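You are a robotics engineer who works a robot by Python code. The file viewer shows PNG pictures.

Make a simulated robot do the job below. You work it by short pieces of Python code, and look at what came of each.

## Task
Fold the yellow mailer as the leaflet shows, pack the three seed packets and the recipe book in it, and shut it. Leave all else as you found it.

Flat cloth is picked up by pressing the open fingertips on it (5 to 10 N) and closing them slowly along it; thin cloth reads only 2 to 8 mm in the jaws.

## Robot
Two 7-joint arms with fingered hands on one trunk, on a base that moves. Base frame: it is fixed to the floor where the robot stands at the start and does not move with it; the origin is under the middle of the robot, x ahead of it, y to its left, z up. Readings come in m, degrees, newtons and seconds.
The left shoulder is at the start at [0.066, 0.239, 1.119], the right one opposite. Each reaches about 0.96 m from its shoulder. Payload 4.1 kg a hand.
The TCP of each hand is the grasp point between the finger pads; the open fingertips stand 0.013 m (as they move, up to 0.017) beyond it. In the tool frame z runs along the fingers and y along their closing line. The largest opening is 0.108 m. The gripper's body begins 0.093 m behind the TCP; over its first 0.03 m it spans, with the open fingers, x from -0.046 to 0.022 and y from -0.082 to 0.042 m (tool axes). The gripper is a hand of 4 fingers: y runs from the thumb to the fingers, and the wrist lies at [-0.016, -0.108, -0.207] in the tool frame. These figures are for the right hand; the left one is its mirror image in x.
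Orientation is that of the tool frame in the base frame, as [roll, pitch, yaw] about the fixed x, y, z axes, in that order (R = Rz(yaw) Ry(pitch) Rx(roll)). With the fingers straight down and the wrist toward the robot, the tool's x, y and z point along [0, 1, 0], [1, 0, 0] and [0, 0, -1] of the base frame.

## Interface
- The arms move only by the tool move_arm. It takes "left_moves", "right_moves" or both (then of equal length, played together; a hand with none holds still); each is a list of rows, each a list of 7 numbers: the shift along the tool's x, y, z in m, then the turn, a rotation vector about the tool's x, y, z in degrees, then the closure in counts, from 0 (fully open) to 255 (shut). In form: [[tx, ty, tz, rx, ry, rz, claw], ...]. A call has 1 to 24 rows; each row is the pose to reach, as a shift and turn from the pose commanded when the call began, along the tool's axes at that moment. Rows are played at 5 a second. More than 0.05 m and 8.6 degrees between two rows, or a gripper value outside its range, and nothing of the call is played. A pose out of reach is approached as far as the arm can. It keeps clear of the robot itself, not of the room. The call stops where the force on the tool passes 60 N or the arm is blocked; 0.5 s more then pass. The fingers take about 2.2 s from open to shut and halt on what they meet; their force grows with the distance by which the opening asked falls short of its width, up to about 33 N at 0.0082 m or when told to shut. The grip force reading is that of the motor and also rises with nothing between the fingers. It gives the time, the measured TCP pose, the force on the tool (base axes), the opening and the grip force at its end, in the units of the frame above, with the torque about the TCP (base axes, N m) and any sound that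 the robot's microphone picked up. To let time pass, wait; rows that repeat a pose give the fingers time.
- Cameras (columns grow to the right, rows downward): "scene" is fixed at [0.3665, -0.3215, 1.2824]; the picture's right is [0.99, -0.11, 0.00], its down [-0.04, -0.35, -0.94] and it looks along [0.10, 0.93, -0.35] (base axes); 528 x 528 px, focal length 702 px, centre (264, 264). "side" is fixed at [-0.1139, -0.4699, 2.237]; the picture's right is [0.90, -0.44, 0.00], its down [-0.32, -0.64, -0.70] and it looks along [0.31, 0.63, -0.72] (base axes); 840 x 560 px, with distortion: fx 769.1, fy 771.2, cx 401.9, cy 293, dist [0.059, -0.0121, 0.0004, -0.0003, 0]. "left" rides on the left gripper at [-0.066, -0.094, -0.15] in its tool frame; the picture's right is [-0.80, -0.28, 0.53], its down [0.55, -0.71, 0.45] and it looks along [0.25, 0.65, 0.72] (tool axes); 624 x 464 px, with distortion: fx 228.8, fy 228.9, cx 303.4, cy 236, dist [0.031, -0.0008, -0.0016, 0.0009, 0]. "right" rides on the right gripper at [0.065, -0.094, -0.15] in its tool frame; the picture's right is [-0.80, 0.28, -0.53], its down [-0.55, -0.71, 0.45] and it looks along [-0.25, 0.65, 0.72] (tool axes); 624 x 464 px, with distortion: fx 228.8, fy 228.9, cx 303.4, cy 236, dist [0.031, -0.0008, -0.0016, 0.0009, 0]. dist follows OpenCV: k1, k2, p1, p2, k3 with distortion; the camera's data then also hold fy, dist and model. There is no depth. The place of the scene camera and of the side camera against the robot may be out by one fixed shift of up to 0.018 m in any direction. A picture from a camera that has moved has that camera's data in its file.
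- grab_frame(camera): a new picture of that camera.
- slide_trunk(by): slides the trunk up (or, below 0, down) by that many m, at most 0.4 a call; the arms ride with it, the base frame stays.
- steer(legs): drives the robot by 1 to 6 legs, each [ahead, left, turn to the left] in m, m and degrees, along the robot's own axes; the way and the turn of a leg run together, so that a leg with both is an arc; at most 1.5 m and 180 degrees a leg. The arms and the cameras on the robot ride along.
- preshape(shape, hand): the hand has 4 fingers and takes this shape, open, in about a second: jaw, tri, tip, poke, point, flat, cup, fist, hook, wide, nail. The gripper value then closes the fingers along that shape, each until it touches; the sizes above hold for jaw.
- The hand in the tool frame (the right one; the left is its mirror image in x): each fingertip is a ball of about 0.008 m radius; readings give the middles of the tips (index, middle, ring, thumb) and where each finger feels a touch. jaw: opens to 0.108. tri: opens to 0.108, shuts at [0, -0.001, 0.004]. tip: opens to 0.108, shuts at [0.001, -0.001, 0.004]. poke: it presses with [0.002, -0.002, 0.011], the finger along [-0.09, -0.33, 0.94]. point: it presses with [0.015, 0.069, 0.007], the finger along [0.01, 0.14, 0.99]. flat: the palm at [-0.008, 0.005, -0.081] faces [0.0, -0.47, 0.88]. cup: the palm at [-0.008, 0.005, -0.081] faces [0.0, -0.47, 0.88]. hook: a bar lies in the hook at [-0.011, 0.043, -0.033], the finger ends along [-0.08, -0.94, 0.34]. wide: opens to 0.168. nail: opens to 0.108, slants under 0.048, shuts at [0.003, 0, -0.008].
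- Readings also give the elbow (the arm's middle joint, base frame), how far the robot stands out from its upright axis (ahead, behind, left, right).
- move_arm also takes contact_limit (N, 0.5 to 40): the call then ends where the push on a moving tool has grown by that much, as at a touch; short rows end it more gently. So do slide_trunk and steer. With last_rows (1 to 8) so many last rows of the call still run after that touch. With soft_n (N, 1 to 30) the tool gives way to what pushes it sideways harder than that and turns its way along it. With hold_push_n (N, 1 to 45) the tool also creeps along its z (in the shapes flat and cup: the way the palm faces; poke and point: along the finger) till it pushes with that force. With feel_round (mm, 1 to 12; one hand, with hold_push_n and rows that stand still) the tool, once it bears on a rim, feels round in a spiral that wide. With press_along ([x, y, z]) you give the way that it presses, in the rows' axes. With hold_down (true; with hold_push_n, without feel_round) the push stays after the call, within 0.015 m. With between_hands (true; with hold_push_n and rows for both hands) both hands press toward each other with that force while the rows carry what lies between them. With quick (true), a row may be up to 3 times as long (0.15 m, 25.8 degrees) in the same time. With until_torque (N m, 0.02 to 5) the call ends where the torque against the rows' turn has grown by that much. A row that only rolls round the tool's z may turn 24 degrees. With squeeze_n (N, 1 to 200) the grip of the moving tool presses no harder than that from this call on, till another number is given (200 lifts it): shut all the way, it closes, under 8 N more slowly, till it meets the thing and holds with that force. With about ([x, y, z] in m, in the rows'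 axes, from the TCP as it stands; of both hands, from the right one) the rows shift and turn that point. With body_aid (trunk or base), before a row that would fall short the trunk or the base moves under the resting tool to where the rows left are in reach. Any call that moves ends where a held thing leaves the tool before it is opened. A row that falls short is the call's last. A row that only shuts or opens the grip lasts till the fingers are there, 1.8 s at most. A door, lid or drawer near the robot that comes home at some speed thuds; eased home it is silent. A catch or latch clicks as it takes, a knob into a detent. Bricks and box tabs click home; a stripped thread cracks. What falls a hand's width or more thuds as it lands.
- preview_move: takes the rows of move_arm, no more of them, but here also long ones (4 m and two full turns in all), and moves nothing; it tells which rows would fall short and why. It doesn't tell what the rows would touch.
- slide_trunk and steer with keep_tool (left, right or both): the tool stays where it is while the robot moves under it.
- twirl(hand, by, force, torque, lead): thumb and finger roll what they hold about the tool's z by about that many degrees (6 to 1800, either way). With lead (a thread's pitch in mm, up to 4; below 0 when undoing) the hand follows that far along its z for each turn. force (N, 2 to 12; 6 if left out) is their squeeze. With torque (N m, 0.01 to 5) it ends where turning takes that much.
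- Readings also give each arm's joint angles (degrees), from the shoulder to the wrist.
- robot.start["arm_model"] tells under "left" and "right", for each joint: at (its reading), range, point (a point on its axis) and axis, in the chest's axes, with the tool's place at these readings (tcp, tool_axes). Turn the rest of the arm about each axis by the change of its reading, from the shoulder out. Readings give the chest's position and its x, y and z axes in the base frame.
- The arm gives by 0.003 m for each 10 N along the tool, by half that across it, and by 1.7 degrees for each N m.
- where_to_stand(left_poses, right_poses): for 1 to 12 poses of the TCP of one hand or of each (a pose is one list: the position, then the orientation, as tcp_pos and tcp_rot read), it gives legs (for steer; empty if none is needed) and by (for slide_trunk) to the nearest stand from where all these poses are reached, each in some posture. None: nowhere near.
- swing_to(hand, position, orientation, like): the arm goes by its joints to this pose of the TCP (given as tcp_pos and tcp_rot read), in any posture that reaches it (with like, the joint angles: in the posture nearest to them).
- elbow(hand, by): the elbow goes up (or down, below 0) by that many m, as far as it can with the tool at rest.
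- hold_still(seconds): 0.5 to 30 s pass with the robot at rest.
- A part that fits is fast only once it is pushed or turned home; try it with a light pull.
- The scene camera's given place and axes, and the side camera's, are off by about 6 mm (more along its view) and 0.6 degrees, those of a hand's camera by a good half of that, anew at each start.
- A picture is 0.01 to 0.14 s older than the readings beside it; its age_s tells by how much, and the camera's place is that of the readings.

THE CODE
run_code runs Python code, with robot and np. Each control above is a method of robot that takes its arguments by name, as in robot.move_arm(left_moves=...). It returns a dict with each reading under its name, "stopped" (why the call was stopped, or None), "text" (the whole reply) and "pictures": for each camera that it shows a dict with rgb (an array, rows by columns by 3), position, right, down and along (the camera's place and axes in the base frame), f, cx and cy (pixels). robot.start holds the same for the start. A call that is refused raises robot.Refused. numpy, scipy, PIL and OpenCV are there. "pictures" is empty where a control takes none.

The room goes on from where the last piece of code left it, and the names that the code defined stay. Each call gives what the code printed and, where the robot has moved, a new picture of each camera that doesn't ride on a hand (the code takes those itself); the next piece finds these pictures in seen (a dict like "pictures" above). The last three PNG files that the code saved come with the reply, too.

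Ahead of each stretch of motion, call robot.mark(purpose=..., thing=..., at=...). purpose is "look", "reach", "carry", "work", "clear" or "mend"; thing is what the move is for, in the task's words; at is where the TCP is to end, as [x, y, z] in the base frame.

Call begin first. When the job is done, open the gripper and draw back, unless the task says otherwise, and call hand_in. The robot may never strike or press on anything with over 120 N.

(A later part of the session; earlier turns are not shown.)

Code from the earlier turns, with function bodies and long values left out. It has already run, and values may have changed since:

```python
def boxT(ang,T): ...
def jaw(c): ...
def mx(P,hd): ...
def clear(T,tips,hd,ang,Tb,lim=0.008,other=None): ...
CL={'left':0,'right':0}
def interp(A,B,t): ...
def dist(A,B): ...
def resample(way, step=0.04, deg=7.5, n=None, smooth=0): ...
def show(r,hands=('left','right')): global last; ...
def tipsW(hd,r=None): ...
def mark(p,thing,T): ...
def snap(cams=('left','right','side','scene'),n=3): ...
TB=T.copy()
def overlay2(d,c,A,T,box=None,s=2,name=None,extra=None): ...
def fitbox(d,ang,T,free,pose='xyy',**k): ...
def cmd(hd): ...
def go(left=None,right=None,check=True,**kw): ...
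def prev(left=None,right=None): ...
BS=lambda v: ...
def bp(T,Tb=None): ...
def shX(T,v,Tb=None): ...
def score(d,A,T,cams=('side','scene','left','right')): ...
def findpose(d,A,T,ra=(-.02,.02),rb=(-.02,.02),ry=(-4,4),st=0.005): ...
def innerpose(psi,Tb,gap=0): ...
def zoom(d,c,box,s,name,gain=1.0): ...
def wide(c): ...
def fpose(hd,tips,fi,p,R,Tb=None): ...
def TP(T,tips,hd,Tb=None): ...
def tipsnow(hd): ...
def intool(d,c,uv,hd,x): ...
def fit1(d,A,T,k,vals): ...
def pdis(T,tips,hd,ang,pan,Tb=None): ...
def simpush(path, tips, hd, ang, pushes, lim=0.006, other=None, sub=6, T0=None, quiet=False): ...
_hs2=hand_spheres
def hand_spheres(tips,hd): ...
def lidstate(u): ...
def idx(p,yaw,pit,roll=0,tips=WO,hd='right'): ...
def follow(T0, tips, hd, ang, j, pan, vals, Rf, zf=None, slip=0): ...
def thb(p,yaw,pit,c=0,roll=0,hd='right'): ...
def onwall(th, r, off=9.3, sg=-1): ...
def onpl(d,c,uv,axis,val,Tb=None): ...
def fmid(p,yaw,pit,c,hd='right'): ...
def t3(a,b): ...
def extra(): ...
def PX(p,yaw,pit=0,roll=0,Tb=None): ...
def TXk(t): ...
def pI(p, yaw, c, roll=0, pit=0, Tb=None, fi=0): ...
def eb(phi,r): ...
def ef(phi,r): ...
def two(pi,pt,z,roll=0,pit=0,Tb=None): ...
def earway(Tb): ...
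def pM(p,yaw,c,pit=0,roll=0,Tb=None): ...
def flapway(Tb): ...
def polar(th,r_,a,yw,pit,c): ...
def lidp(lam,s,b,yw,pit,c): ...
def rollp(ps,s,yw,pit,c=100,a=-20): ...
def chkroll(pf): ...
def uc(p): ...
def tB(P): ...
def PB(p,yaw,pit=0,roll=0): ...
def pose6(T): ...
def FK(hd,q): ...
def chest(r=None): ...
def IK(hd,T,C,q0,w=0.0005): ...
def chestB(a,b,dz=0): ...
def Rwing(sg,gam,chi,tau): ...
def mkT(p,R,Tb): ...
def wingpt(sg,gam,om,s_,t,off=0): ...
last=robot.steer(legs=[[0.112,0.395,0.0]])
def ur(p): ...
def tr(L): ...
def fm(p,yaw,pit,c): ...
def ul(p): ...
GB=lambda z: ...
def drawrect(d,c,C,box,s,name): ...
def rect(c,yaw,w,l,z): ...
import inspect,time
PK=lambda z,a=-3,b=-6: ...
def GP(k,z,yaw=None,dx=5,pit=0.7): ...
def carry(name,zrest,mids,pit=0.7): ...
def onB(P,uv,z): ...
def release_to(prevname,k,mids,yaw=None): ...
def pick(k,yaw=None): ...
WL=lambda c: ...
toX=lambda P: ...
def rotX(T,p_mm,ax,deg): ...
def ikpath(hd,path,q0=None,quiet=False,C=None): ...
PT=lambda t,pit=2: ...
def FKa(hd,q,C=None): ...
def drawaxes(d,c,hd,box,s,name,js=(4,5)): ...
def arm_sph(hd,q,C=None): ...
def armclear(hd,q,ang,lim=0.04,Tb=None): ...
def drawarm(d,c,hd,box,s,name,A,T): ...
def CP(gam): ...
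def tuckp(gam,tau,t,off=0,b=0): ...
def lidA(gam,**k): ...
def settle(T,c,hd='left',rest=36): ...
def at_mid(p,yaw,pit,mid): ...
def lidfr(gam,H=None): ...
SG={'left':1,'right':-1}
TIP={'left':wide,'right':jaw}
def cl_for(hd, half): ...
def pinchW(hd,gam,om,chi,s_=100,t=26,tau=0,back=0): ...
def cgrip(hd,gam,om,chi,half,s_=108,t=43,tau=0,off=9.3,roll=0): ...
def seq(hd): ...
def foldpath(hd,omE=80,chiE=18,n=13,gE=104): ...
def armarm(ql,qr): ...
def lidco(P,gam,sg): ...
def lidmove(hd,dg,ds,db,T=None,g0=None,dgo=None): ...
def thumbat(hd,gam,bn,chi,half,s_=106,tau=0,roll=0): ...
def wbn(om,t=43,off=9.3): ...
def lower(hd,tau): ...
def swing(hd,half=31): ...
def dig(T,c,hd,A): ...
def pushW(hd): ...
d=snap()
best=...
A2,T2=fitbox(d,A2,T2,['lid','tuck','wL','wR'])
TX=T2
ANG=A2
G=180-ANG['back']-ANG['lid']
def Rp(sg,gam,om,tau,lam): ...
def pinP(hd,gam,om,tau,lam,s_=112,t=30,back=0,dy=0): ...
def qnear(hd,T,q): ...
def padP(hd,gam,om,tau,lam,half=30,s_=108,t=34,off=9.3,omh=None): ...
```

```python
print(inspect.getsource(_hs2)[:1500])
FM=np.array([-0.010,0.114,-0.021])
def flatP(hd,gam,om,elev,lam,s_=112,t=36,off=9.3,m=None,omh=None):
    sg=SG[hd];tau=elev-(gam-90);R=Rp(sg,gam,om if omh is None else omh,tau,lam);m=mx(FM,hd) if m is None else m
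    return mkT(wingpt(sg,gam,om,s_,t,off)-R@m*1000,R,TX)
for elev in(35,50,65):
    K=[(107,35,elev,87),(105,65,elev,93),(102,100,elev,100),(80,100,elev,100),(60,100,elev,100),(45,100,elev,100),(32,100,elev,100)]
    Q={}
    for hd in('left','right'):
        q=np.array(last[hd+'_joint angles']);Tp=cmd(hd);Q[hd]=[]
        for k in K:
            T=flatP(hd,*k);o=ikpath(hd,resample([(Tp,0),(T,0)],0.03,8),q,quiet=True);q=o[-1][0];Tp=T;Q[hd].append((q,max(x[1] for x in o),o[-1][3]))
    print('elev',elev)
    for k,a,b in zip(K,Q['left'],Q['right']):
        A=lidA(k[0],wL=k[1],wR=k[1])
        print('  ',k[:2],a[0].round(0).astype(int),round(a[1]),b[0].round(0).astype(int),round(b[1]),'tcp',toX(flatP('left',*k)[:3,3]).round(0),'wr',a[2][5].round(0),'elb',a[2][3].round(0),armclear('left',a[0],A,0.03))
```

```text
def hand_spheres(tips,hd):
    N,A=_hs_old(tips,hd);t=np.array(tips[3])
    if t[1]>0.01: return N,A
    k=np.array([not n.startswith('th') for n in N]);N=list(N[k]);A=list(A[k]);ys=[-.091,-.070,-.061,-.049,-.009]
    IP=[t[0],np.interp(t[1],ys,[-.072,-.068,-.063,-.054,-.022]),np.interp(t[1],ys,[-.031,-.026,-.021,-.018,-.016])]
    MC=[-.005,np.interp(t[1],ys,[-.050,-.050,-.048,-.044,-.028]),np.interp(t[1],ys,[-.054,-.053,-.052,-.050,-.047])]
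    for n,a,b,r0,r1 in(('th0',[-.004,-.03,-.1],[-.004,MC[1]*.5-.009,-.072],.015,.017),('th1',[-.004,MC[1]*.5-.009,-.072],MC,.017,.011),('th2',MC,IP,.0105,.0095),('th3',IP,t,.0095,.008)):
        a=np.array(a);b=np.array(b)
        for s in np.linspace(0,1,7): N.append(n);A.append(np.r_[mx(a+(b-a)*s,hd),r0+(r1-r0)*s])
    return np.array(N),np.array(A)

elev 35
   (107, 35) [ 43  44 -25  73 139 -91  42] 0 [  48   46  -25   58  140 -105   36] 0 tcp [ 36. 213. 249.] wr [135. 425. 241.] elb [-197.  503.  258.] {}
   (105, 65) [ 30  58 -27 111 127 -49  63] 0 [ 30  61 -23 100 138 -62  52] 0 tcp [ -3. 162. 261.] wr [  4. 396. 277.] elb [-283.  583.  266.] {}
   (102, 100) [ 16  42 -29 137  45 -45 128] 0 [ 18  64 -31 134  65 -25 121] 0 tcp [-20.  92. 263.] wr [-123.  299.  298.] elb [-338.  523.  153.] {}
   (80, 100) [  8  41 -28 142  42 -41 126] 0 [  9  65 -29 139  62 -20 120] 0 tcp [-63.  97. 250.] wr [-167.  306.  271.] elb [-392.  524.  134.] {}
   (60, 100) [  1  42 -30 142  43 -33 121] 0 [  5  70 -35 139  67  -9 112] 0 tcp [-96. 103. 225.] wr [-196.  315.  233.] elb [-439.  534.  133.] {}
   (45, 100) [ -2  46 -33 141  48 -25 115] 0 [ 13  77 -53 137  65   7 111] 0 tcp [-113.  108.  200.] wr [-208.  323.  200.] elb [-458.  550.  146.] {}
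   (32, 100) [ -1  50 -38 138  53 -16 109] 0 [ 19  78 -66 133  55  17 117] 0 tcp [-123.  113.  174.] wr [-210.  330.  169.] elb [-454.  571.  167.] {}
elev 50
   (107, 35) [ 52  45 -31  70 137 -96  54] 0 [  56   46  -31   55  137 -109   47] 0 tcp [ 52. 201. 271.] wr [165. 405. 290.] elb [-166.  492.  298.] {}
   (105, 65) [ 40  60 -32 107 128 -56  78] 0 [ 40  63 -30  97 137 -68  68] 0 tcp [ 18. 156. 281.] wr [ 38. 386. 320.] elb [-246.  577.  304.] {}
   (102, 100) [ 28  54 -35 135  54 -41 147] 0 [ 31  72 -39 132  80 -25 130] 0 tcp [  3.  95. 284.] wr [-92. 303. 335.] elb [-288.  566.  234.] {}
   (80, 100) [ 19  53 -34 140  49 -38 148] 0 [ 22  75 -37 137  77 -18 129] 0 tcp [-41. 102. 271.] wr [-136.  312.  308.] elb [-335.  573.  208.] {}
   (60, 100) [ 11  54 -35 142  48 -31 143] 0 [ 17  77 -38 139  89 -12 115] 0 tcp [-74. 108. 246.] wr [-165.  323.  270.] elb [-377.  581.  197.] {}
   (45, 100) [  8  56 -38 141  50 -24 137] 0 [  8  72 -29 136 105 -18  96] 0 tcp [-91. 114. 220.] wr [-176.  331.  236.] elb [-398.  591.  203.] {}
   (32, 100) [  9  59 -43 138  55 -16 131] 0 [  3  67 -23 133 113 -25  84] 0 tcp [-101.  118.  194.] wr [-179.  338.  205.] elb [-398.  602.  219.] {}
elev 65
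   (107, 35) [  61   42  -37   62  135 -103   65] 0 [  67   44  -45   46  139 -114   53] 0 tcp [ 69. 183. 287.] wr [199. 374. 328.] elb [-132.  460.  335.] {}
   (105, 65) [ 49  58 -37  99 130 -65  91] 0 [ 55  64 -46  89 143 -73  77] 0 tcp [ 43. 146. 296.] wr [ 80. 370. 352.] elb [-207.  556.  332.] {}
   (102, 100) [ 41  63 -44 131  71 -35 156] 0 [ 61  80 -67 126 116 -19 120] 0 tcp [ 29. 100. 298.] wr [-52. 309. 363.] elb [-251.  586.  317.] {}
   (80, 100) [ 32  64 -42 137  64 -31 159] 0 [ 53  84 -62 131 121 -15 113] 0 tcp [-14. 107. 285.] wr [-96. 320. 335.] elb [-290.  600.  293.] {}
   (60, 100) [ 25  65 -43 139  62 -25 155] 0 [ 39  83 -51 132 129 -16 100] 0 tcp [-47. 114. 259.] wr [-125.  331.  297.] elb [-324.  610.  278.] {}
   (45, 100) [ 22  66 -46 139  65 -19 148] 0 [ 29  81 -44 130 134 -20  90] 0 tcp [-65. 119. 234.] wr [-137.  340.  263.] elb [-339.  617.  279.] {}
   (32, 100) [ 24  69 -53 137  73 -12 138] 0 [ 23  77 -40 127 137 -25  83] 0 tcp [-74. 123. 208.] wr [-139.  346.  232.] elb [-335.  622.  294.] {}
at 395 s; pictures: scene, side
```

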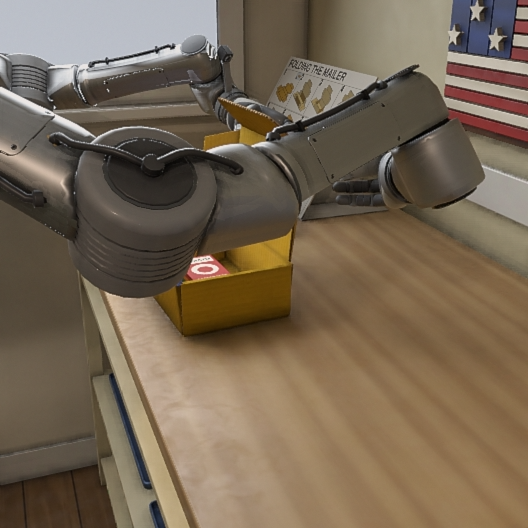

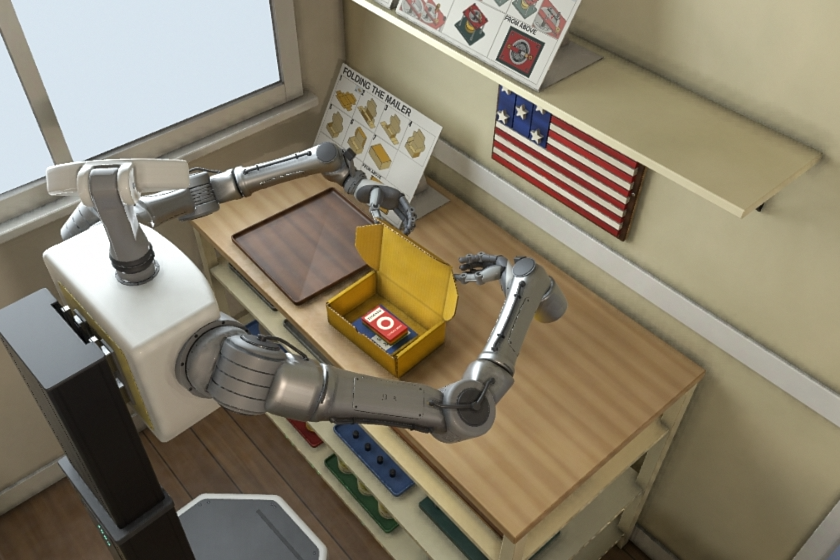

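```python
print(last['stands out'])
for off in(0,-0.06):
  Cc=shX(chest(),(off,0,0),TB)
  for elev,l0,l1 in((30,77,107),(45,77,107),(45,77,112)):
    K=[(107,35,elev,l0),(105,65,elev,(l0+l1)/2),(102,100,elev,l1),(80,100,elev,l1),(55,100,elev,l1),(32,100,elev,l1)]
    Q={}
    for hd in('left','right'):
        q=np.array(last[hd+'_joint angles']);Tp=cmd(hd);Q[hd]=[]
        for k in K:
            T=flatP(hd,*k);o=ikpath(hd,resample([(Tp,0),(T,0)],0.03,8),q,quiet=True,C=Cc);q=o[-1][0];Tp=T;Q[hd].append((q,max(x[1] for x in o),o[-1][3]))
    print(off,'elev',elev,l0,l1)
    for k,a,b in zip(K,Q['left'],Q['right']):
        print('  ',k[:2],a[0].round(0).astype(int),round(a[1]),b[0].round(0).astype(int),round(b[1]),'wr',a[2][5].round(0),'elb',a[2][3].round(0))
```

```text
[0.788, 0.289, 0.508, 0.519]
0 elev 30 77 107
   (107, 35) [ 35  49 -22  89 135 -75  42] 0 [ 39  51 -22  76 140 -88  36] 0 wr [ 80. 426. 243.] elb [-243.  537.  241.]
   (105, 65) [ 27  57 -25 113 126 -47  58] 0 [ 27  61 -21 102 137 -59  48] 0 wr [-10. 396. 263.] elb [-297.  582.  251.]
   (102, 100) [ 14  46 -27 134  60 -35 111] 0 [ 32  77 -46 129 123  -9  68] 0 wr [-111.  324.  271.] elb [-353.  544.  166.]
   (80, 100) [  6  45 -27 139  59 -31 108] 0 [ 17  75 -34 133 126 -11  61] 0 wr [-155.  328.  242.] elb [-403.  548.  152.]
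   (55, 100) [  1  50 -32 139  68 -19  96] 0 [  2  66 -21 131 131 -22  49] 0 wr [-187.  338.  192.] elb [-437.  572.  170.]
   (32, 100) [ -3  48 -26 133 100 -23  63] 0 [ -4  57 -17 124 135 -34  39] 0 wr [-196.  348.  138.] elb [-462.  564.  160.]
0 elev 45 77 107
   (107, 35) [ 45  51 -29  87 133 -80  56] 0 [ 47  53 -29  75 137 -92  48] 0 wr [111. 408. 301.] elb [-207.  534.  288.]
   (105, 65) [ 37  60 -31 110 126 -52  75] 0 [ 37  63 -28 100 136 -64  64] 0 wr [ 22. 388. 309.] elb [-260.  582.  294.]
   (102, 100) [ 23  54 -32 133  66 -33 129] 0 [ 36  77 -45 128 118 -17  91] 0 wr [-87. 327. 305.] elb [-312.  573.  224.]
   (80, 100) [ 14  54 -31 138  62 -29 128] 0 [ 23  77 -36 132 123 -16  82] 0 wr [-131.  334.  276.] elb [-359.  580.  205.]
   (55, 100) [  9  58 -35 139  69 -18 117] 0 [  8  71 -24 131 130 -23  69] 0 wr [-164.  344.  226.] elb [-396.  598.  213.]
   (32, 100) [  4  56 -31 134  99 -20  85] 0 [  1  63 -19 124 134 -34  58] 0 wr [-172.  355.  171.] elb [-418.  594.  201.]
0 elev 45 77 112
   (107, 35) [ 45  51 -29  87 133 -80  56] 0 [ 47  53 -29  75 137 -92  48] 0 wr [111. 408. 301.] elb [-207.  534.  288.]
   (105, 65) [ 37  58 -29 107 129 -55  72] 0 [ 37  62 -28  96 138 -67  62] 0 wr [ 31. 393. 303.] elb [-257.  577.  288.]
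   (102, 100) [ 27  61 -37 131  82 -23 117] 0 [ 29  72 -34 122 130 -27  77] 0 wr [-74. 342. 290.] elb [-306.  596.  266.]
   (80, 100) [ 19  62 -36 136  81 -17 115] 0 [ 18  72 -26 126 134 -26  70] 0 wr [-118.  348.  260.] elb [-345.  606.  253.]
   (55, 100) [  9  59 -30 135 100 -19  91] 0 [  7  66 -20 125 139 -33  60] 0 wr [-150.  358.  209.] elb [-391.  603.  222.]
   (32, 100) [  2  50 -23 129 115 -32  70] 0 [  2  60 -18 118 141 -42  51] 0 wr [-158.  367.  154.] elb [-432.  574.  174.]
-0.06 elev 30 77 107
   (107, 35) [ 44  43 -23  72 133 -82  39] 0 [ 49  44 -23  57 135 -96  33] 0 wr [ 80. 426. 243.] elb [-254.  497.  254.]
   (105, 65) [ 34  51 -25 100 125 -53  56] 0 [ 35  54 -22  89 134 -66  47] 0 wr [-10. 396. 263.] elb [-315.  551.  245.]
   (102, 100) [ 23  47 -30 125  68 -32 106] 0 [ 31  67 -37 119 114 -21  74] 0 wr [-111.  324.  271.] elb [-364.  541.  189.]
   (80, 100) [ 15  46 -29 130  66 -28 105] 0 [ 21  66 -31 124 118 -19  68] 0 wr [-155.  328.  242.] elb [-409.  547.  170.]
   (55, 100) [ 10  50 -32 131  78 -19  91] 0 [  9  60 -22 123 124 -27  56] 0 wr [-187.  338.  192.] elb [-443.  567.  177.]
   (32, 100) [  4  44 -25 125 103 -28  63] 0 [  4  52 -17 116 129 -38  44] 0 wr [-196.  348.  138.] elb [-478.  544.  145.]
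-0.06 elev 45 77 107
   (107, 35) [ 53  44 -30  69 130 -87  52] 0 [  57   45  -29   53  131 -101   43] 0 wr [111. 408. 301.] elb [-222.  488.  299.]
   (105, 65) [ 43  53 -31  97 126 -59  72] 0 [ 43  56 -28  86 133 -71  63] 0 wr [ 22. 388. 309.] elb [-280.  548.  287.]
   (102, 100) [ 33  55 -37 123  75 -29 123] 0 [ 37  68 -38 117 115 -27  91] 0 wr [-87. 327. 305.] elb [-328.  567.  254.]
   (80, 100) [ 24  55 -36 129  72 -25 123] 0 [ 27  69 -33 122 119 -24  86] 0 wr [-131.  334.  276.] elb [-369.  578.  232.]
   (55, 100) [ 19  58 -38 130  82 -17 110] 0 [ 15  64 -25 122 125 -29  74] 0 wr [-164.  344.  226.] elb [-402.  593.  231.]
   (32, 100) [ 11  51 -29 125 104 -26  83] 0 [  9  58 -20 116 130 -38  63] 0 wr [-172.  355.  171.] elb [-438.  573.  187.]
-0.06 elev 45 77 112
   (107, 35) [ 53  44 -30  69 130 -87  52] 0 [  57   45  -29   53  131 -101   43] 0 wr [111. 408. 301.] elb [-222.  488.  299.]
   (105, 65) [ 43  52 -30  94 128 -62  69] 0 [ 44  55 -28  82 134 -75  61] 0 wr [ 31. 393. 303.] elb [-277.  542.  283.]
   (102, 100) [ 36  60 -41 120  97 -23 105] 0 [ 34  64 -32 111 126 -35  79] 0 wr [-74. 342. 290.] elb [-322.  581.  287.]
   (80, 100) [ 29  61 -39 126  98 -18 102] 0 [ 24  65 -27 116 130 -33  74] 0 wr [-118.  348.  260.] elb [-358.  595.  271.]
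   (55, 100) [ 17  56 -31 126 109 -23  85] 0 [ 15  61 -21 116 134 -38  64] 0 wr [-150.  358.  209.] elb [-406.  587.  219.]
   (32, 100) [ 10  48 -24 119 118 -34  69] 0 [ 10  55 -19 110 137 -46  55] 0 wr [-158.  367.  154.] elb [-441.  561.  171.]
at 395 s; pictures: scene, side
```

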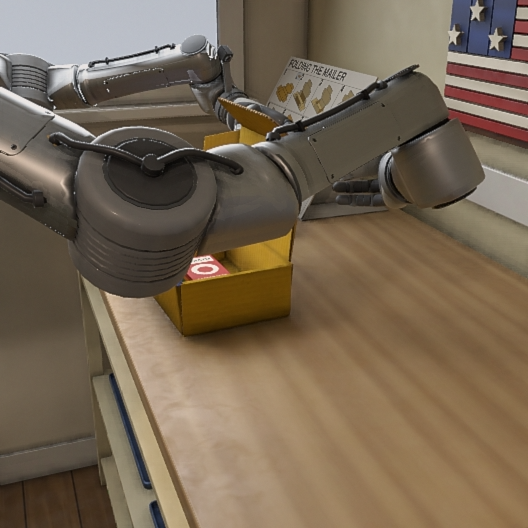

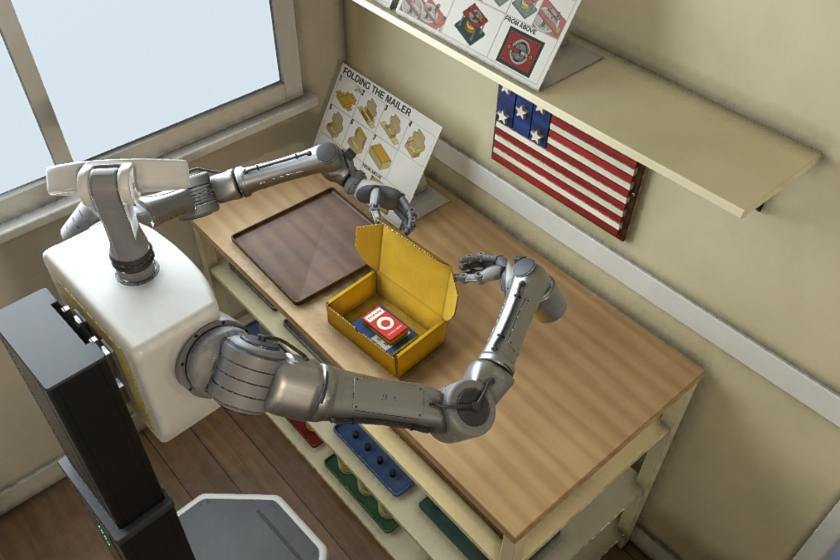

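```python
EL=48
GS=107
def standoff(hd): return flatP(hd,GS,35,EL,79,s_=113,t=40,off=9.3+45)
P={}
for hd in('left','right'):
    T=cmd(hd);c=CL[hd];H,s,n=lidfr(G);b=np.array([0,SG[hd],0])
    print(hd,[lidco(p,G,SG[hd]).round(0) for p in tipsW(hd)],toX(standoff(hd)[:3,3]))
    T1=shX(T,(22*b-4*n)/1000);T2_=shX(interp(T,standoff(hd),0.15),(62*b-22*n)/1000);T3=shX(interp(T,standoff(hd),0.55),(50*b-25*n)/1000)
    P[hd]=resample([(T,c),(T1,c),(T2_,c),(T3,c),(standoff(hd),c)],0.025,6,n=10,smooth=2)
for a,b in zip(P['left'],P['right']):
    print(toX(a[0][:3,3]).round(0),[(clear(a[0],wide(a[1]),'left',A,TX,0.015),clear(b[0],jaw(b[1]),'right',A,TX,0.015)) for A in(lidA(99),lidA(109))])
ol=ikpath('left',P['left'],quiet=True);orr=ikpath('right',P['right'],quiet=True);print(ol[-1][0],orr[-1][0],tB((TX@np.r_[ol[-1][3][5]/1000,1])[:3]))
S=np.array([tB(x[:3])+[x[3]*1000,0,0] for x in arm_sph('left',ol[-1][0])]);print('max a',S[S[:,0].argmax()])
prev(left=P['left'],right=P['right'])
```

```text
left [array([122.,  86., -67.]), array([105.,  93., -66.]), array([ 89., 102., -69.]), array([120., 118.,  -7.])] [ 72.3 219.4 259.6]
right [array([122.,  81., -67.]), array([103.,  87., -67.]), array([ 87.,  98., -69.]), array([119., 113.,  -8.])] [  72.3 -219.4  259.6]
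[144. 120. 183.] [({}, {}), ({'lid': 'th3:13', 'wL': 'th3:-0'}, {'lid': 'th3:9', 'wR': 'th3:-3'})]
[147. 140. 185.] [({}, {}), ({'wL': 'th3:13'}, {'wR': 'th3:9'})]
[149. 160. 188.] [({}, {}), ({}, {})]
[148. 179. 194.] [({}, {}), ({}, {})]
[141. 195. 204.] [({}, {}), ({}, {})]
[132. 206. 214.] [({}, {}), ({}, {})]
[120. 213. 225.] [({}, {}), ({}, {})]
[105. 217. 236.] [({}, {}), ({}, {})]
[ 89. 218. 248.] [({}, {}), ({}, {})]
[ 72. 219. 260.] [({}, {}), ({}, {})]
[ 50.9  47.4 -30.   70.2 132.8 -91.3  51.9] [  55.9   47.1  -30.1   53.8  132.5 -104.9   43.9] [149.2 685.4 296.7]
max a [200.9 685.  273.2]
every row is in reach
at 395 s; pictures: scene, side
```

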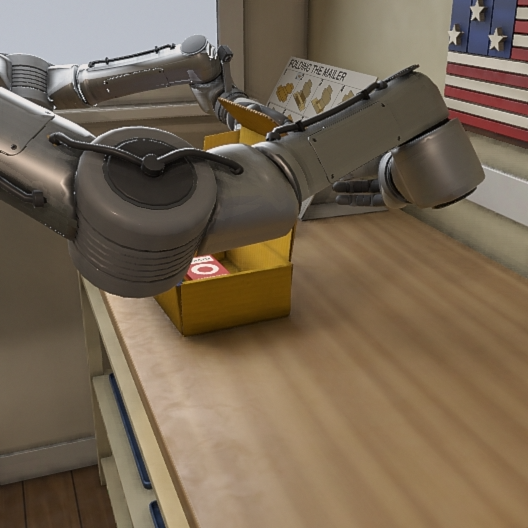

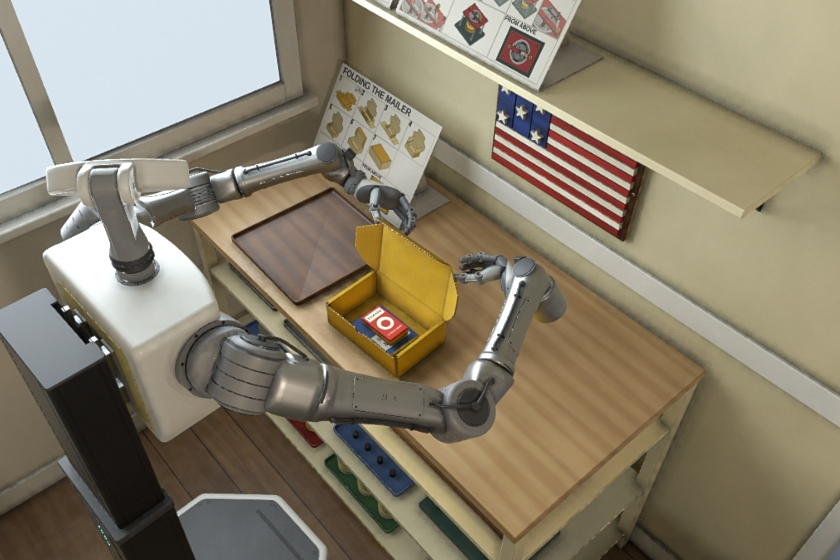

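```python
mark('mend','wings of the mailer lid',standoff('left'))
r=go(left=P['left'],right=P['right'])
try:
    r=show(robot.preshape(shape='flat',hand='both'))
except robot.Refused as e:
    print('refused',e)
    r=robot.preshape(shape='flat',hand='left');r=show(robot.preshape(shape='flat',hand='right'))
CL['left']=CL['right']=0
for hd in('left','right'):print(np.array(last[hd+'_fingertips'])*1000)
extra();time.sleep(0.8);d=snap()
A2=fit1(d,ANG,TX,'lid',np.arange(-22,0,2.))
A2,T2=fitbox(d,A2,TX,['lid','tuck','wL','wR'])
overlay2(d,'left',A2,T2,None,2,'left.png');overlay2(d,'right',A2,T2,None,2,'right.png')
```

```text
t 397.9 stopped: None {"left joints allow a turn about the tool's z of": [100.0, -50.0], "right joints allow a turn about the tool's z of": [30.0, -70.0], 'stops so far': '1, the hardest at 62 N'}
  left B [ 64.8 470.9 260.2] F [-0.   0.3 -0.8] M [ 0.  0. -0.] w 0.0406 g 0.0 q [ 50  48 -30  72 133 -91  53] elb [-0.2  0.8  0.3] {}
  right B [ 71.9  30.5 260.1] F [ 0.5  0.4 -1. ] M [ 0.  0. -0.] w 0.0419 g 0.1 q [  55   48  -29   56  133 -104   44] elb [-0.2 -0.2  0.3] {}
refused no such shape or hand
t 399.7 stopped: None {'stops so far': '1, the hardest at 62 N'}
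  left B [ 64.  470.  259.1] F [ 0.7  0.3 -0.1] M [0. 0. 0.] w 0.1035 g 0.0 q [ 50  48 -30  72 133 -91  53] elb [-0.2  0.8  0.3] {}
  right B [ 72.3  30.7 259.9] F [1.3 0.3 0. ] M [-0. -0.  0.] w 0.1035 g 0.2 q [  55   48  -29   56  133 -104   44] elb [-0.2 -0.2  0.3] {}
[[-12.6 103.4 -26.9]
 [ 12.5 115.  -20.3]
 [ 35.5 104.6 -25.9]
 [-13.9  53.1 -29.9]]
[[ 11.1 101.  -24.7]
 [-12.4 111.9 -18.3]
 [-35.2 103.6 -22.3]
 [ 13.2  50.  -25.7]]
['t: 399.7', 'stops so far: 1, the hardest at 62 N']
box [ -1.7 250.6   0. ] rpy [0.  0.  1.3] {'lid': (-17.0, 0), 'tuck': (55.5, 140), 'wL': (36.8, 50), 'wR': (33.7, 62)} res 0.66
at 400 s; pictures: scene, side, left.png, right.png
```

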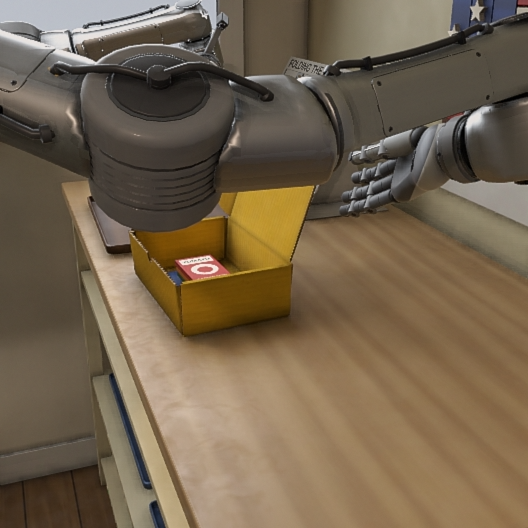

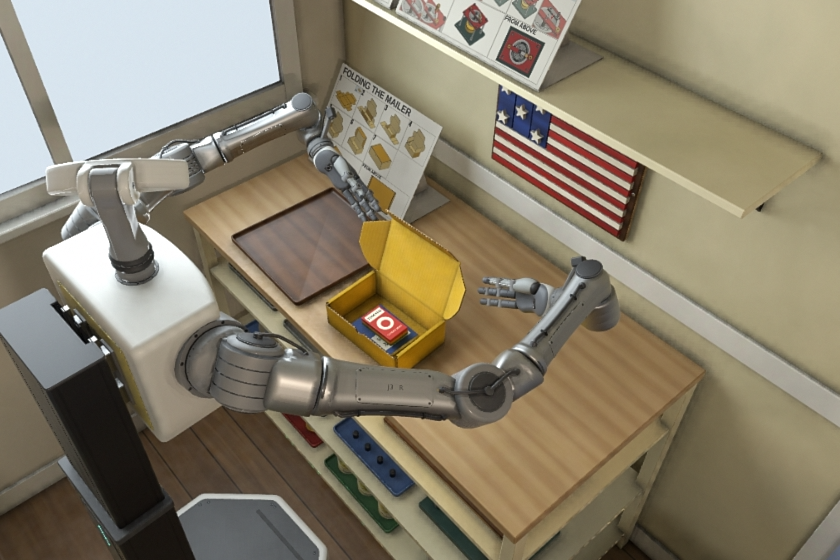

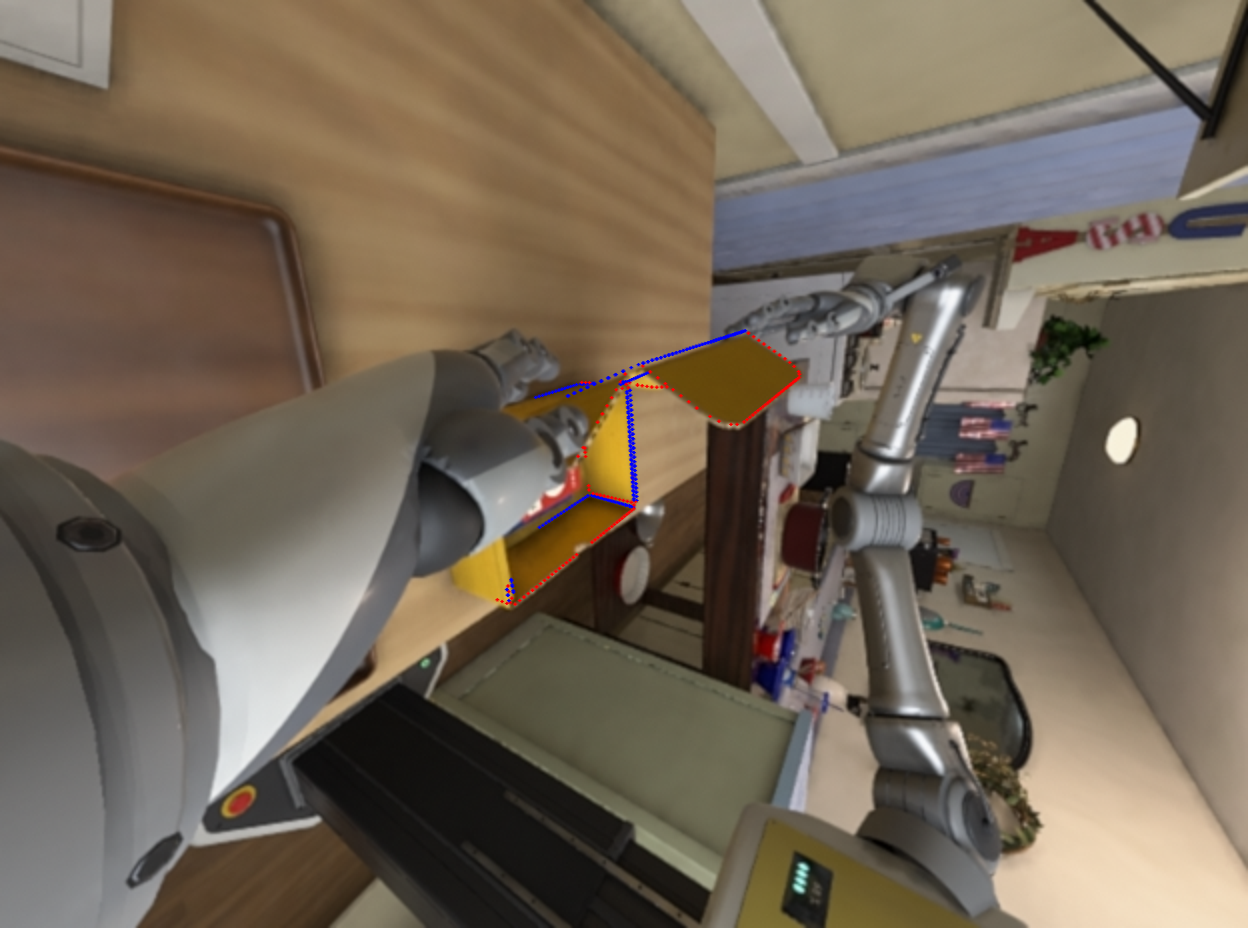

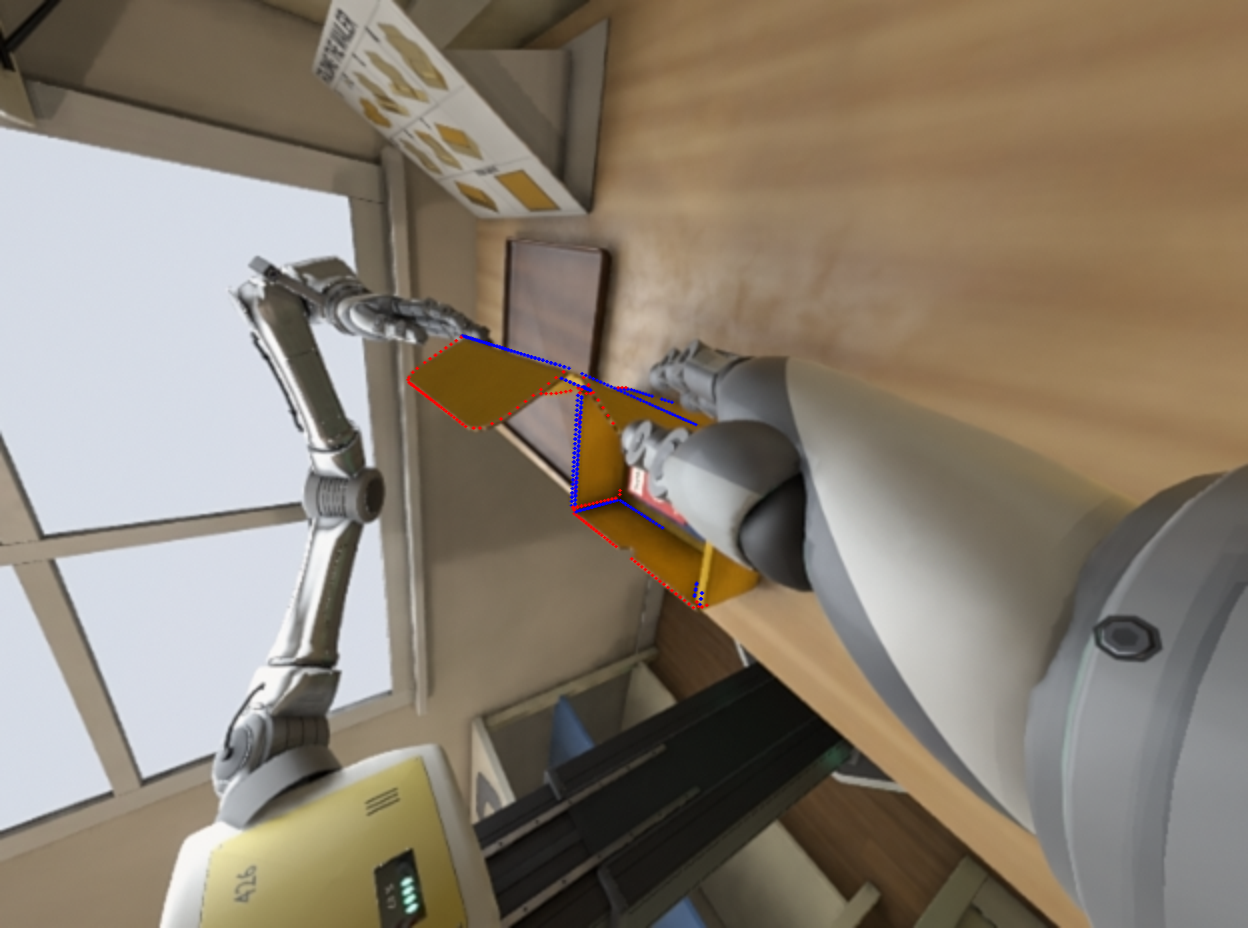

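```python
TX=T2;ANG=A2;G=180-ANG['back']-ANG['lid'];print(G)
FM=np.array([-0.0124,0.1148,-0.0203])
def foldF(hd,u,off=9.3):
    om=35+(104-35)*u
    return flatP(hd,G-1.5*u,om,EL,79+33*u,s_=112-5*u,t=43-4*u,off=off)
us=[0.0,0.08,0.17,0.26,0.35,0.44]
P={hd:[(interp(cmd(hd),foldF(hd,0),f),0) for f in(0.45,0.8)]+[(foldF(hd,u),0) for u in us] for hd in('left','right')}
full={hd:P[hd]+[(foldF(hd,u),0) for u in(0.6,0.8,1)]+[(flatP(hd,g,104,EL,112,s_=104,t=39),0) for g in(95,80,65,50,42,34)] for hd in P}
print(prev(left=full['left'],right=full['right']))
mark('work','wings of the mailer lid',foldF('left',1))
r=go(left=P['left'],right=P['right'])
extra();time.sleep(0.7);d=snap()
A2=fit1(d,ANG,TX,'wL',np.arange(30,80,3.));A2=fit1(d,A2,TX,'wR',np.arange(30,80,3.))
A2,T2=fitbox(d,A2,TX,['lid','tuck','wL','wR'])
overlay2(d,'left',A2,T2,(200,100,500,360),4,'left.png');overlay2(d,'right',A2,T2,(150,100,450,360),4,'right.png')
```

```text
110.60000214933706
every row is in reach
True
t 401.9 stopped: None {"left joints allow a turn about the tool's z of": [160.0, -100.0], "right joints allow a turn about the tool's z of": [80.0, -140.0], 'stops so far': '1, the hardest at 62 N'}
  left B [ 16.4 413.3 280.6] F [-0.3  0.7 -1.1] M [0.1 0.  0.1] w 0.1035 g 0.1 q [ 38  59 -31 107 130 -54  75] elb [-0.3  0.8  0.3] {'left_touch': [None, [0.0129, 0.1146, -0.0152], [0.0363, 0.1049, -0.0191], None]}
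  right B [ 24.6  89.4 279.8] F [ 0.1 -1.5 -1. ] M [-0.2 -0.  -0.1] w 0.1035 g 0.0 q [ 38  61 -27  95 138 -68  66] elb [-0.3 -0.2  0.3] {'right_touch': [None, [-0.0134, 0.1133, -0.0125], None, None]}
['t: 401.9', 'stops so far: 1, the hardest at 62 N']
box [ -3.2 252.2   0. ] rpy [0. 0. 1.] {'lid': (-13.4, 0), 'tuck': (54.5, 129), 'wL': (58.8, 61), 'wR': (54.1, 70)} res 0.43
at 402 s; pictures: scene, side, left.png, right.png
```

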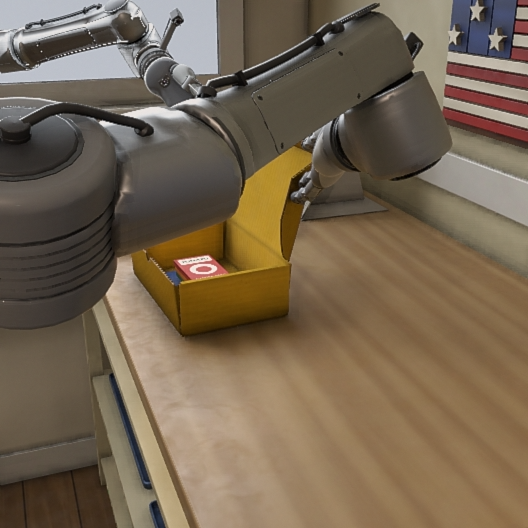

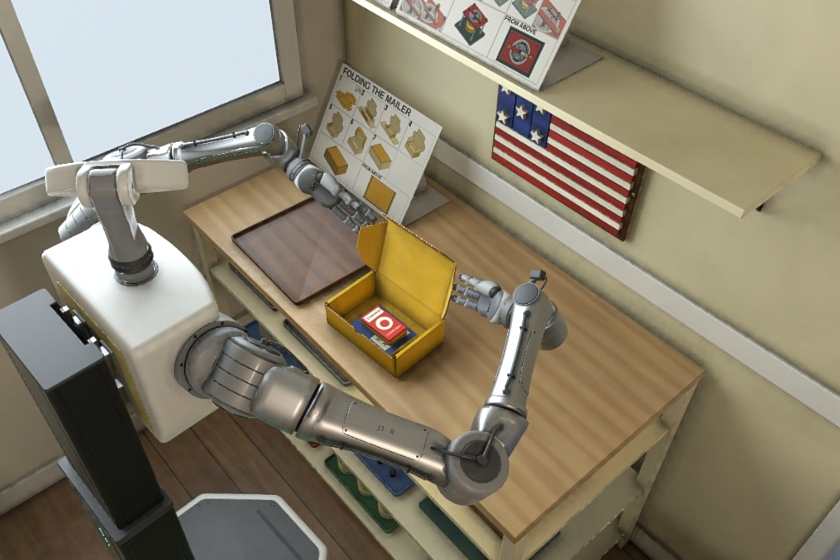

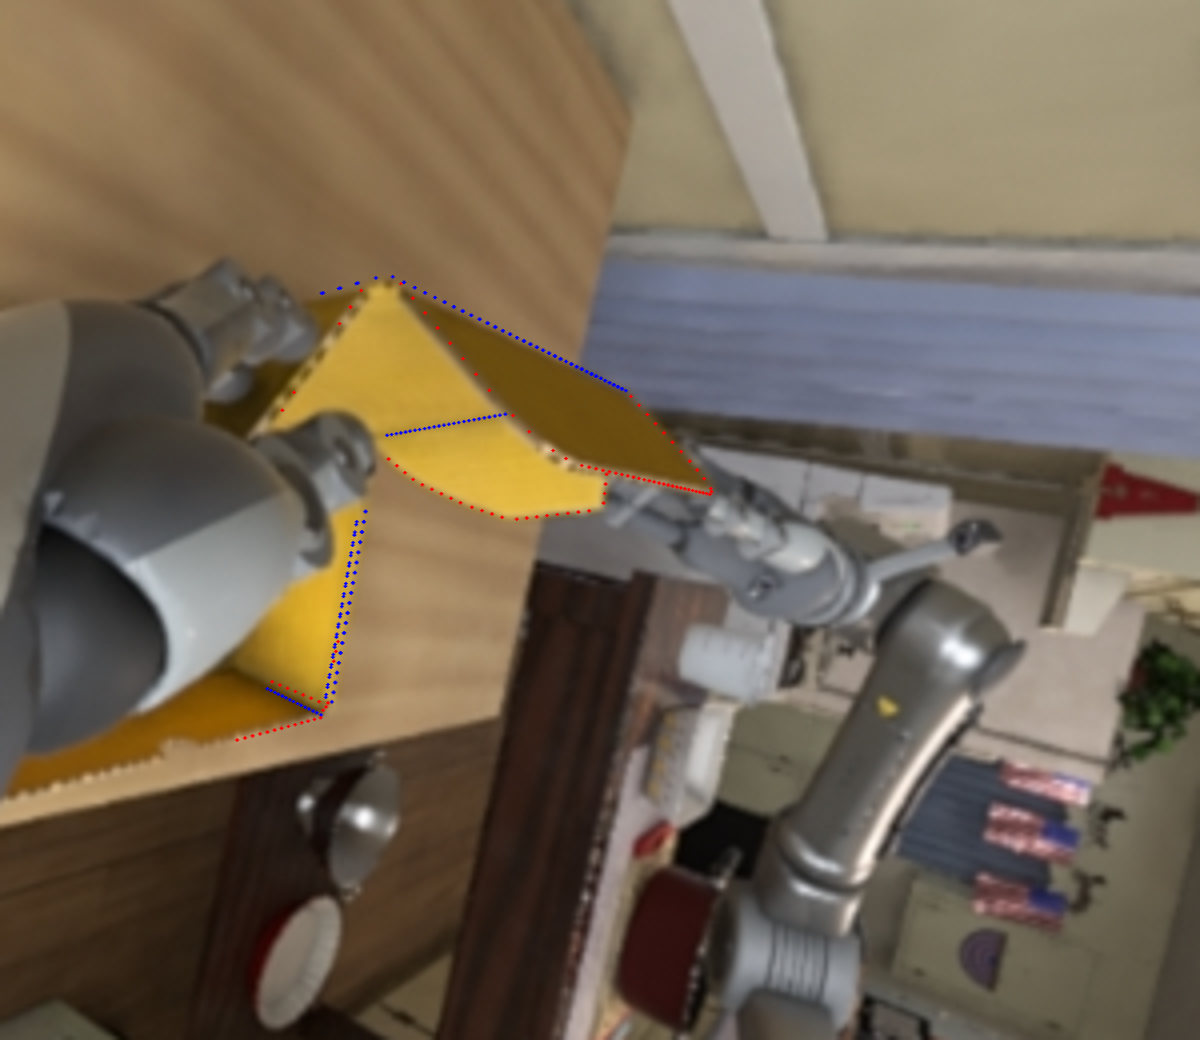

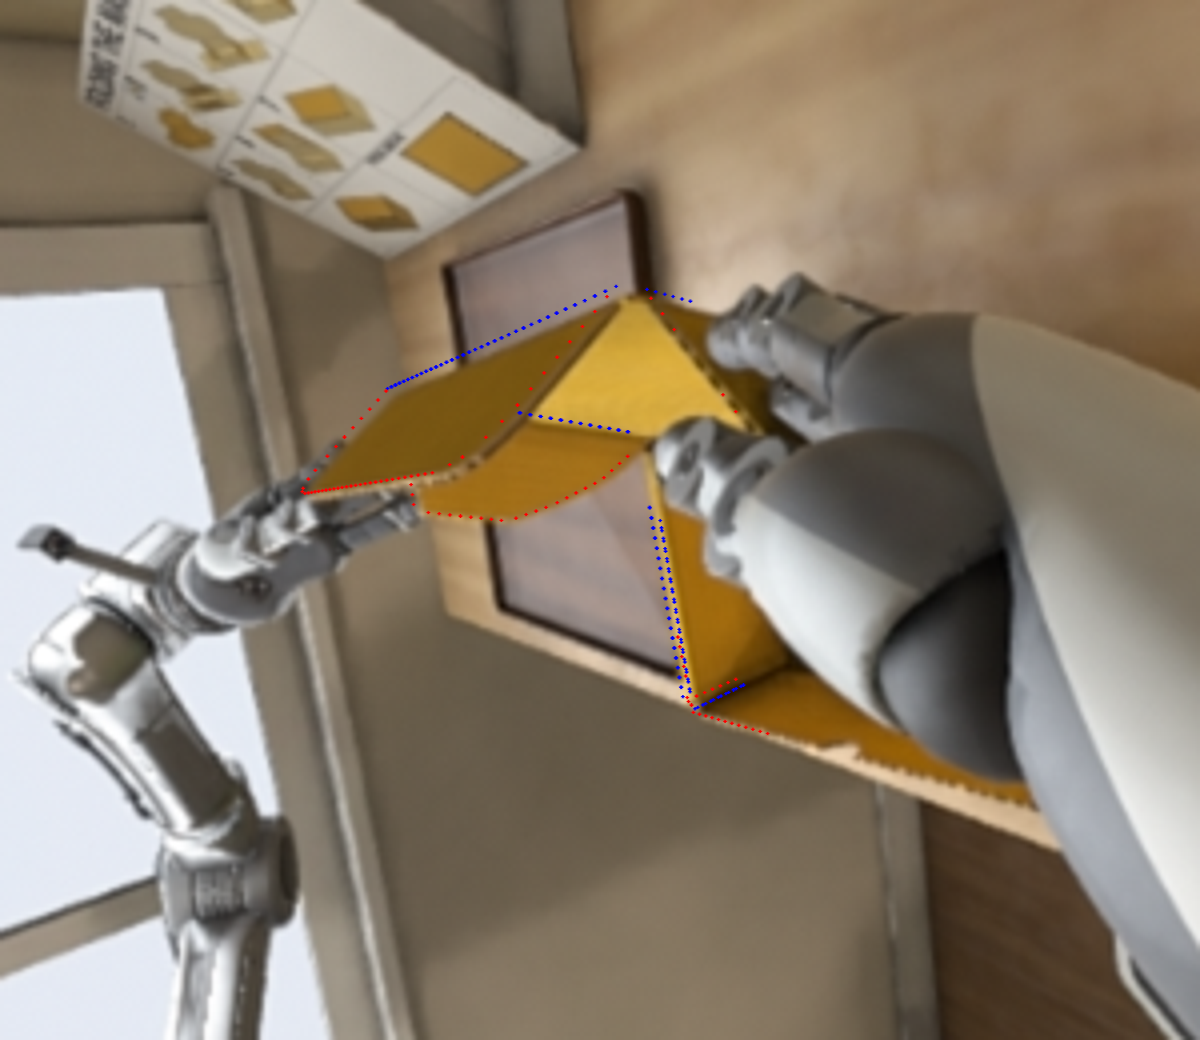

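```python
def where(A,T):
    Ts=boxT(A,T)
    for hd,pan in(('left','wL'),('right','wR')):
        Ti=np.linalg.inv(Ts[pan]);out=[]
        for p in tipsW(hd):
            q=(Ti@np.r_[p,1])[:3]*1000;out.append([round(q[0]-149.2),round(abs(q[1])-108.2),round(-(q[2]+1),1)])
        Tc=cmd(hd);e=(Tc[:3,:3]@mx(FM,hd)+Tc[:3,3]);print(hd,'s,t,off',out,'cmd mid',toX(e),'act',toX(tipsW(hd)[1]),np.array(last[hd+'_fingertips'])[1]*1000)
where(A2,T2)
```

```text
left s,t,off [[139, 34, np.float64(15.7)], [113, 37, np.float64(8.7)], [97, 58, np.float64(11.0)], [166, 77, np.float64(17.0)]] cmd mid [ 87.  133.9 186.5] act [ 87.7 135.9 187.7] [ 11.8 114.4 -21.4]
right s,t,off [[138, 34, np.float64(15.5)], [112, 37, np.float64(5.7)], [97, 57, np.float64(9.1)], [165, 77, np.float64(13.7)]] cmd mid [  86.9 -133.8  186.3] act [  86.3 -133.3  186.8] [-12.6 113.9 -19.2]
at 402 s; pictures: scene, side
```

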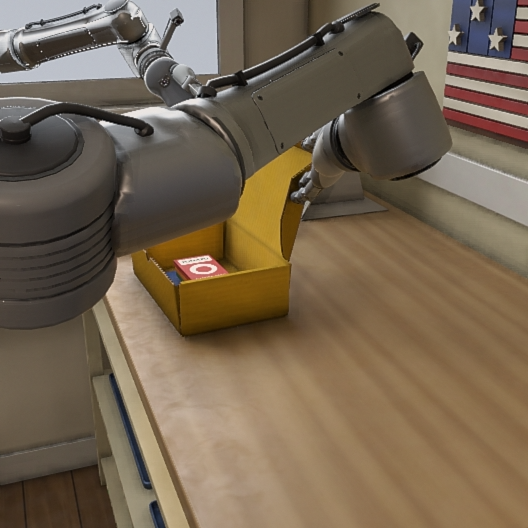

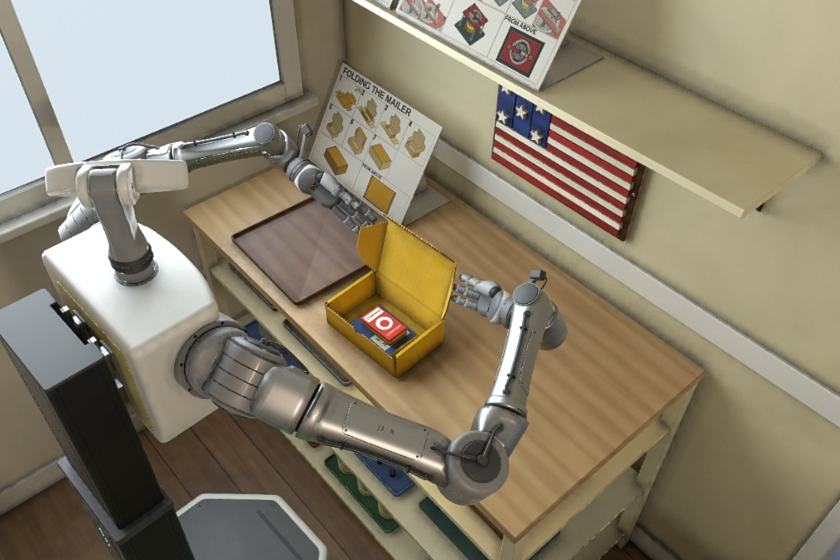

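```python
TX=shX(T2,(0,0.001,0),T2);ANG=A2;G=180-ANG['back']-ANG['lid'];print(G)
def F2(hd,g,om,lam,s_,t): return flatP(hd,g,om,EL,lam,s_=s_,t=t,off=7.2)
K=[(107,67,96,110.5,36.7),(107,75,99.5,109.5,36.3),(106.5,83,103,108.5,35.9),(106,91,106,107.5,35.4),(105,99,109,107,35),(103,105,112,106.5,34.6),(99,106,112,106,34.5),(94,106,112,105.3,34.5),(88,106,112,104.6,34.5),(82,106,112,104,34.5),(76,106,112,103.5,34.5)]
P={hd:[(F2(hd,*k),0) for k in K] for hd in('left','right')}
print([round(x,3) for x in dist(cmd('left'),P['left'][0][0])],[round(x,3) for x in dist(cmd('right'),P['right'][0][0])])
r=go(left=P['left'][:8],right=P['right'][:8])
extra();time.sleep(0.7);d=snap()
A2=fit1(d,lidA(95,wL=98,wR=98),TX,'lid',np.arange(-14,6,2.));A2=fit1(d,A2,TX,'wL',np.arange(70,115,3.));A2=fit1(d,A2,TX,'wR',np.arange(70,115,3.))
A2,T2=fitbox(d,A2,TX,['lid','tuck','wL','wR']);where(A2,T2)
overlay2(d,'left',A2,T2,(200,100,500,360),4,'left.png');overlay2(d,'right',A2,T2,(150,100,450,360),4,'right.png')
```

```text
107.05320726776137
[np.float64(0.003), np.float64(0.868)] [np.float64(0.008), np.float64(0.348)]
t 404.2 stopped: None {"left joints allow a turn about the tool's z of": [360.0, -20.0], "right joints allow a turn about the tool's z of": [120.0, -360.0], 'stops so far': '1, the hardest at 62 N'}
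  left B [-23.3 362.9 274.2] F [-0.5  3.1  1.2] M [ 0.3 -0.1  0.2] w 0.1035 g 0.1 q [ 24  60 -42 135  50 -20 147] elb [-0.3  0.8  0.2] {'left_touch': [None, [0.0114, 0.1163, -0.016], None, None]}
  right B [-20.  142.3 273.6] F [ 1.  -3.4  1.6] M [-0.3 -0.1 -0.2] w 0.1035 g 0.0 q [ 31  77 -44 131 116 -11  94] elb [-0.4 -0.3  0.4] {'right_touch': [None, [-0.0116, 0.1162, -0.0151], None, None]}
['t: 404.2', 'stops so far: 1, the hardest at 62 N']
box [ -3.1 252.6   0. ] rpy [0. 0. 1.] {'lid': (0.9, 0), 'tuck': (51.2, 82), 'wL': (100.6, 63), 'wR': (99.9, 73)} res 0.44
left s,t,off [[132, 22, np.float64(18.3)], [108, 32, np.float64(8.4)], [97, 55, np.float64(14.2)], [165, 55, np.float64(36.2)]] cmd mid [ 53.2 105.5 179.2] act [ 53.2 109.9 181.7] [ 11.8 114.4 -21.4]
right s,t,off [[130, 23, np.float64(17.1)], [107, 33, np.float64(6.1)], [96, 55, np.float64(12.5)], [163, 56, np.float64(34.5)]] cmd mid [  53.2 -105.8  179.4] act [  52.8 -109.1  180.5] [-12.5 114.9 -20.8]
at 404 s; pictures: scene, side, left.png, right.png
```

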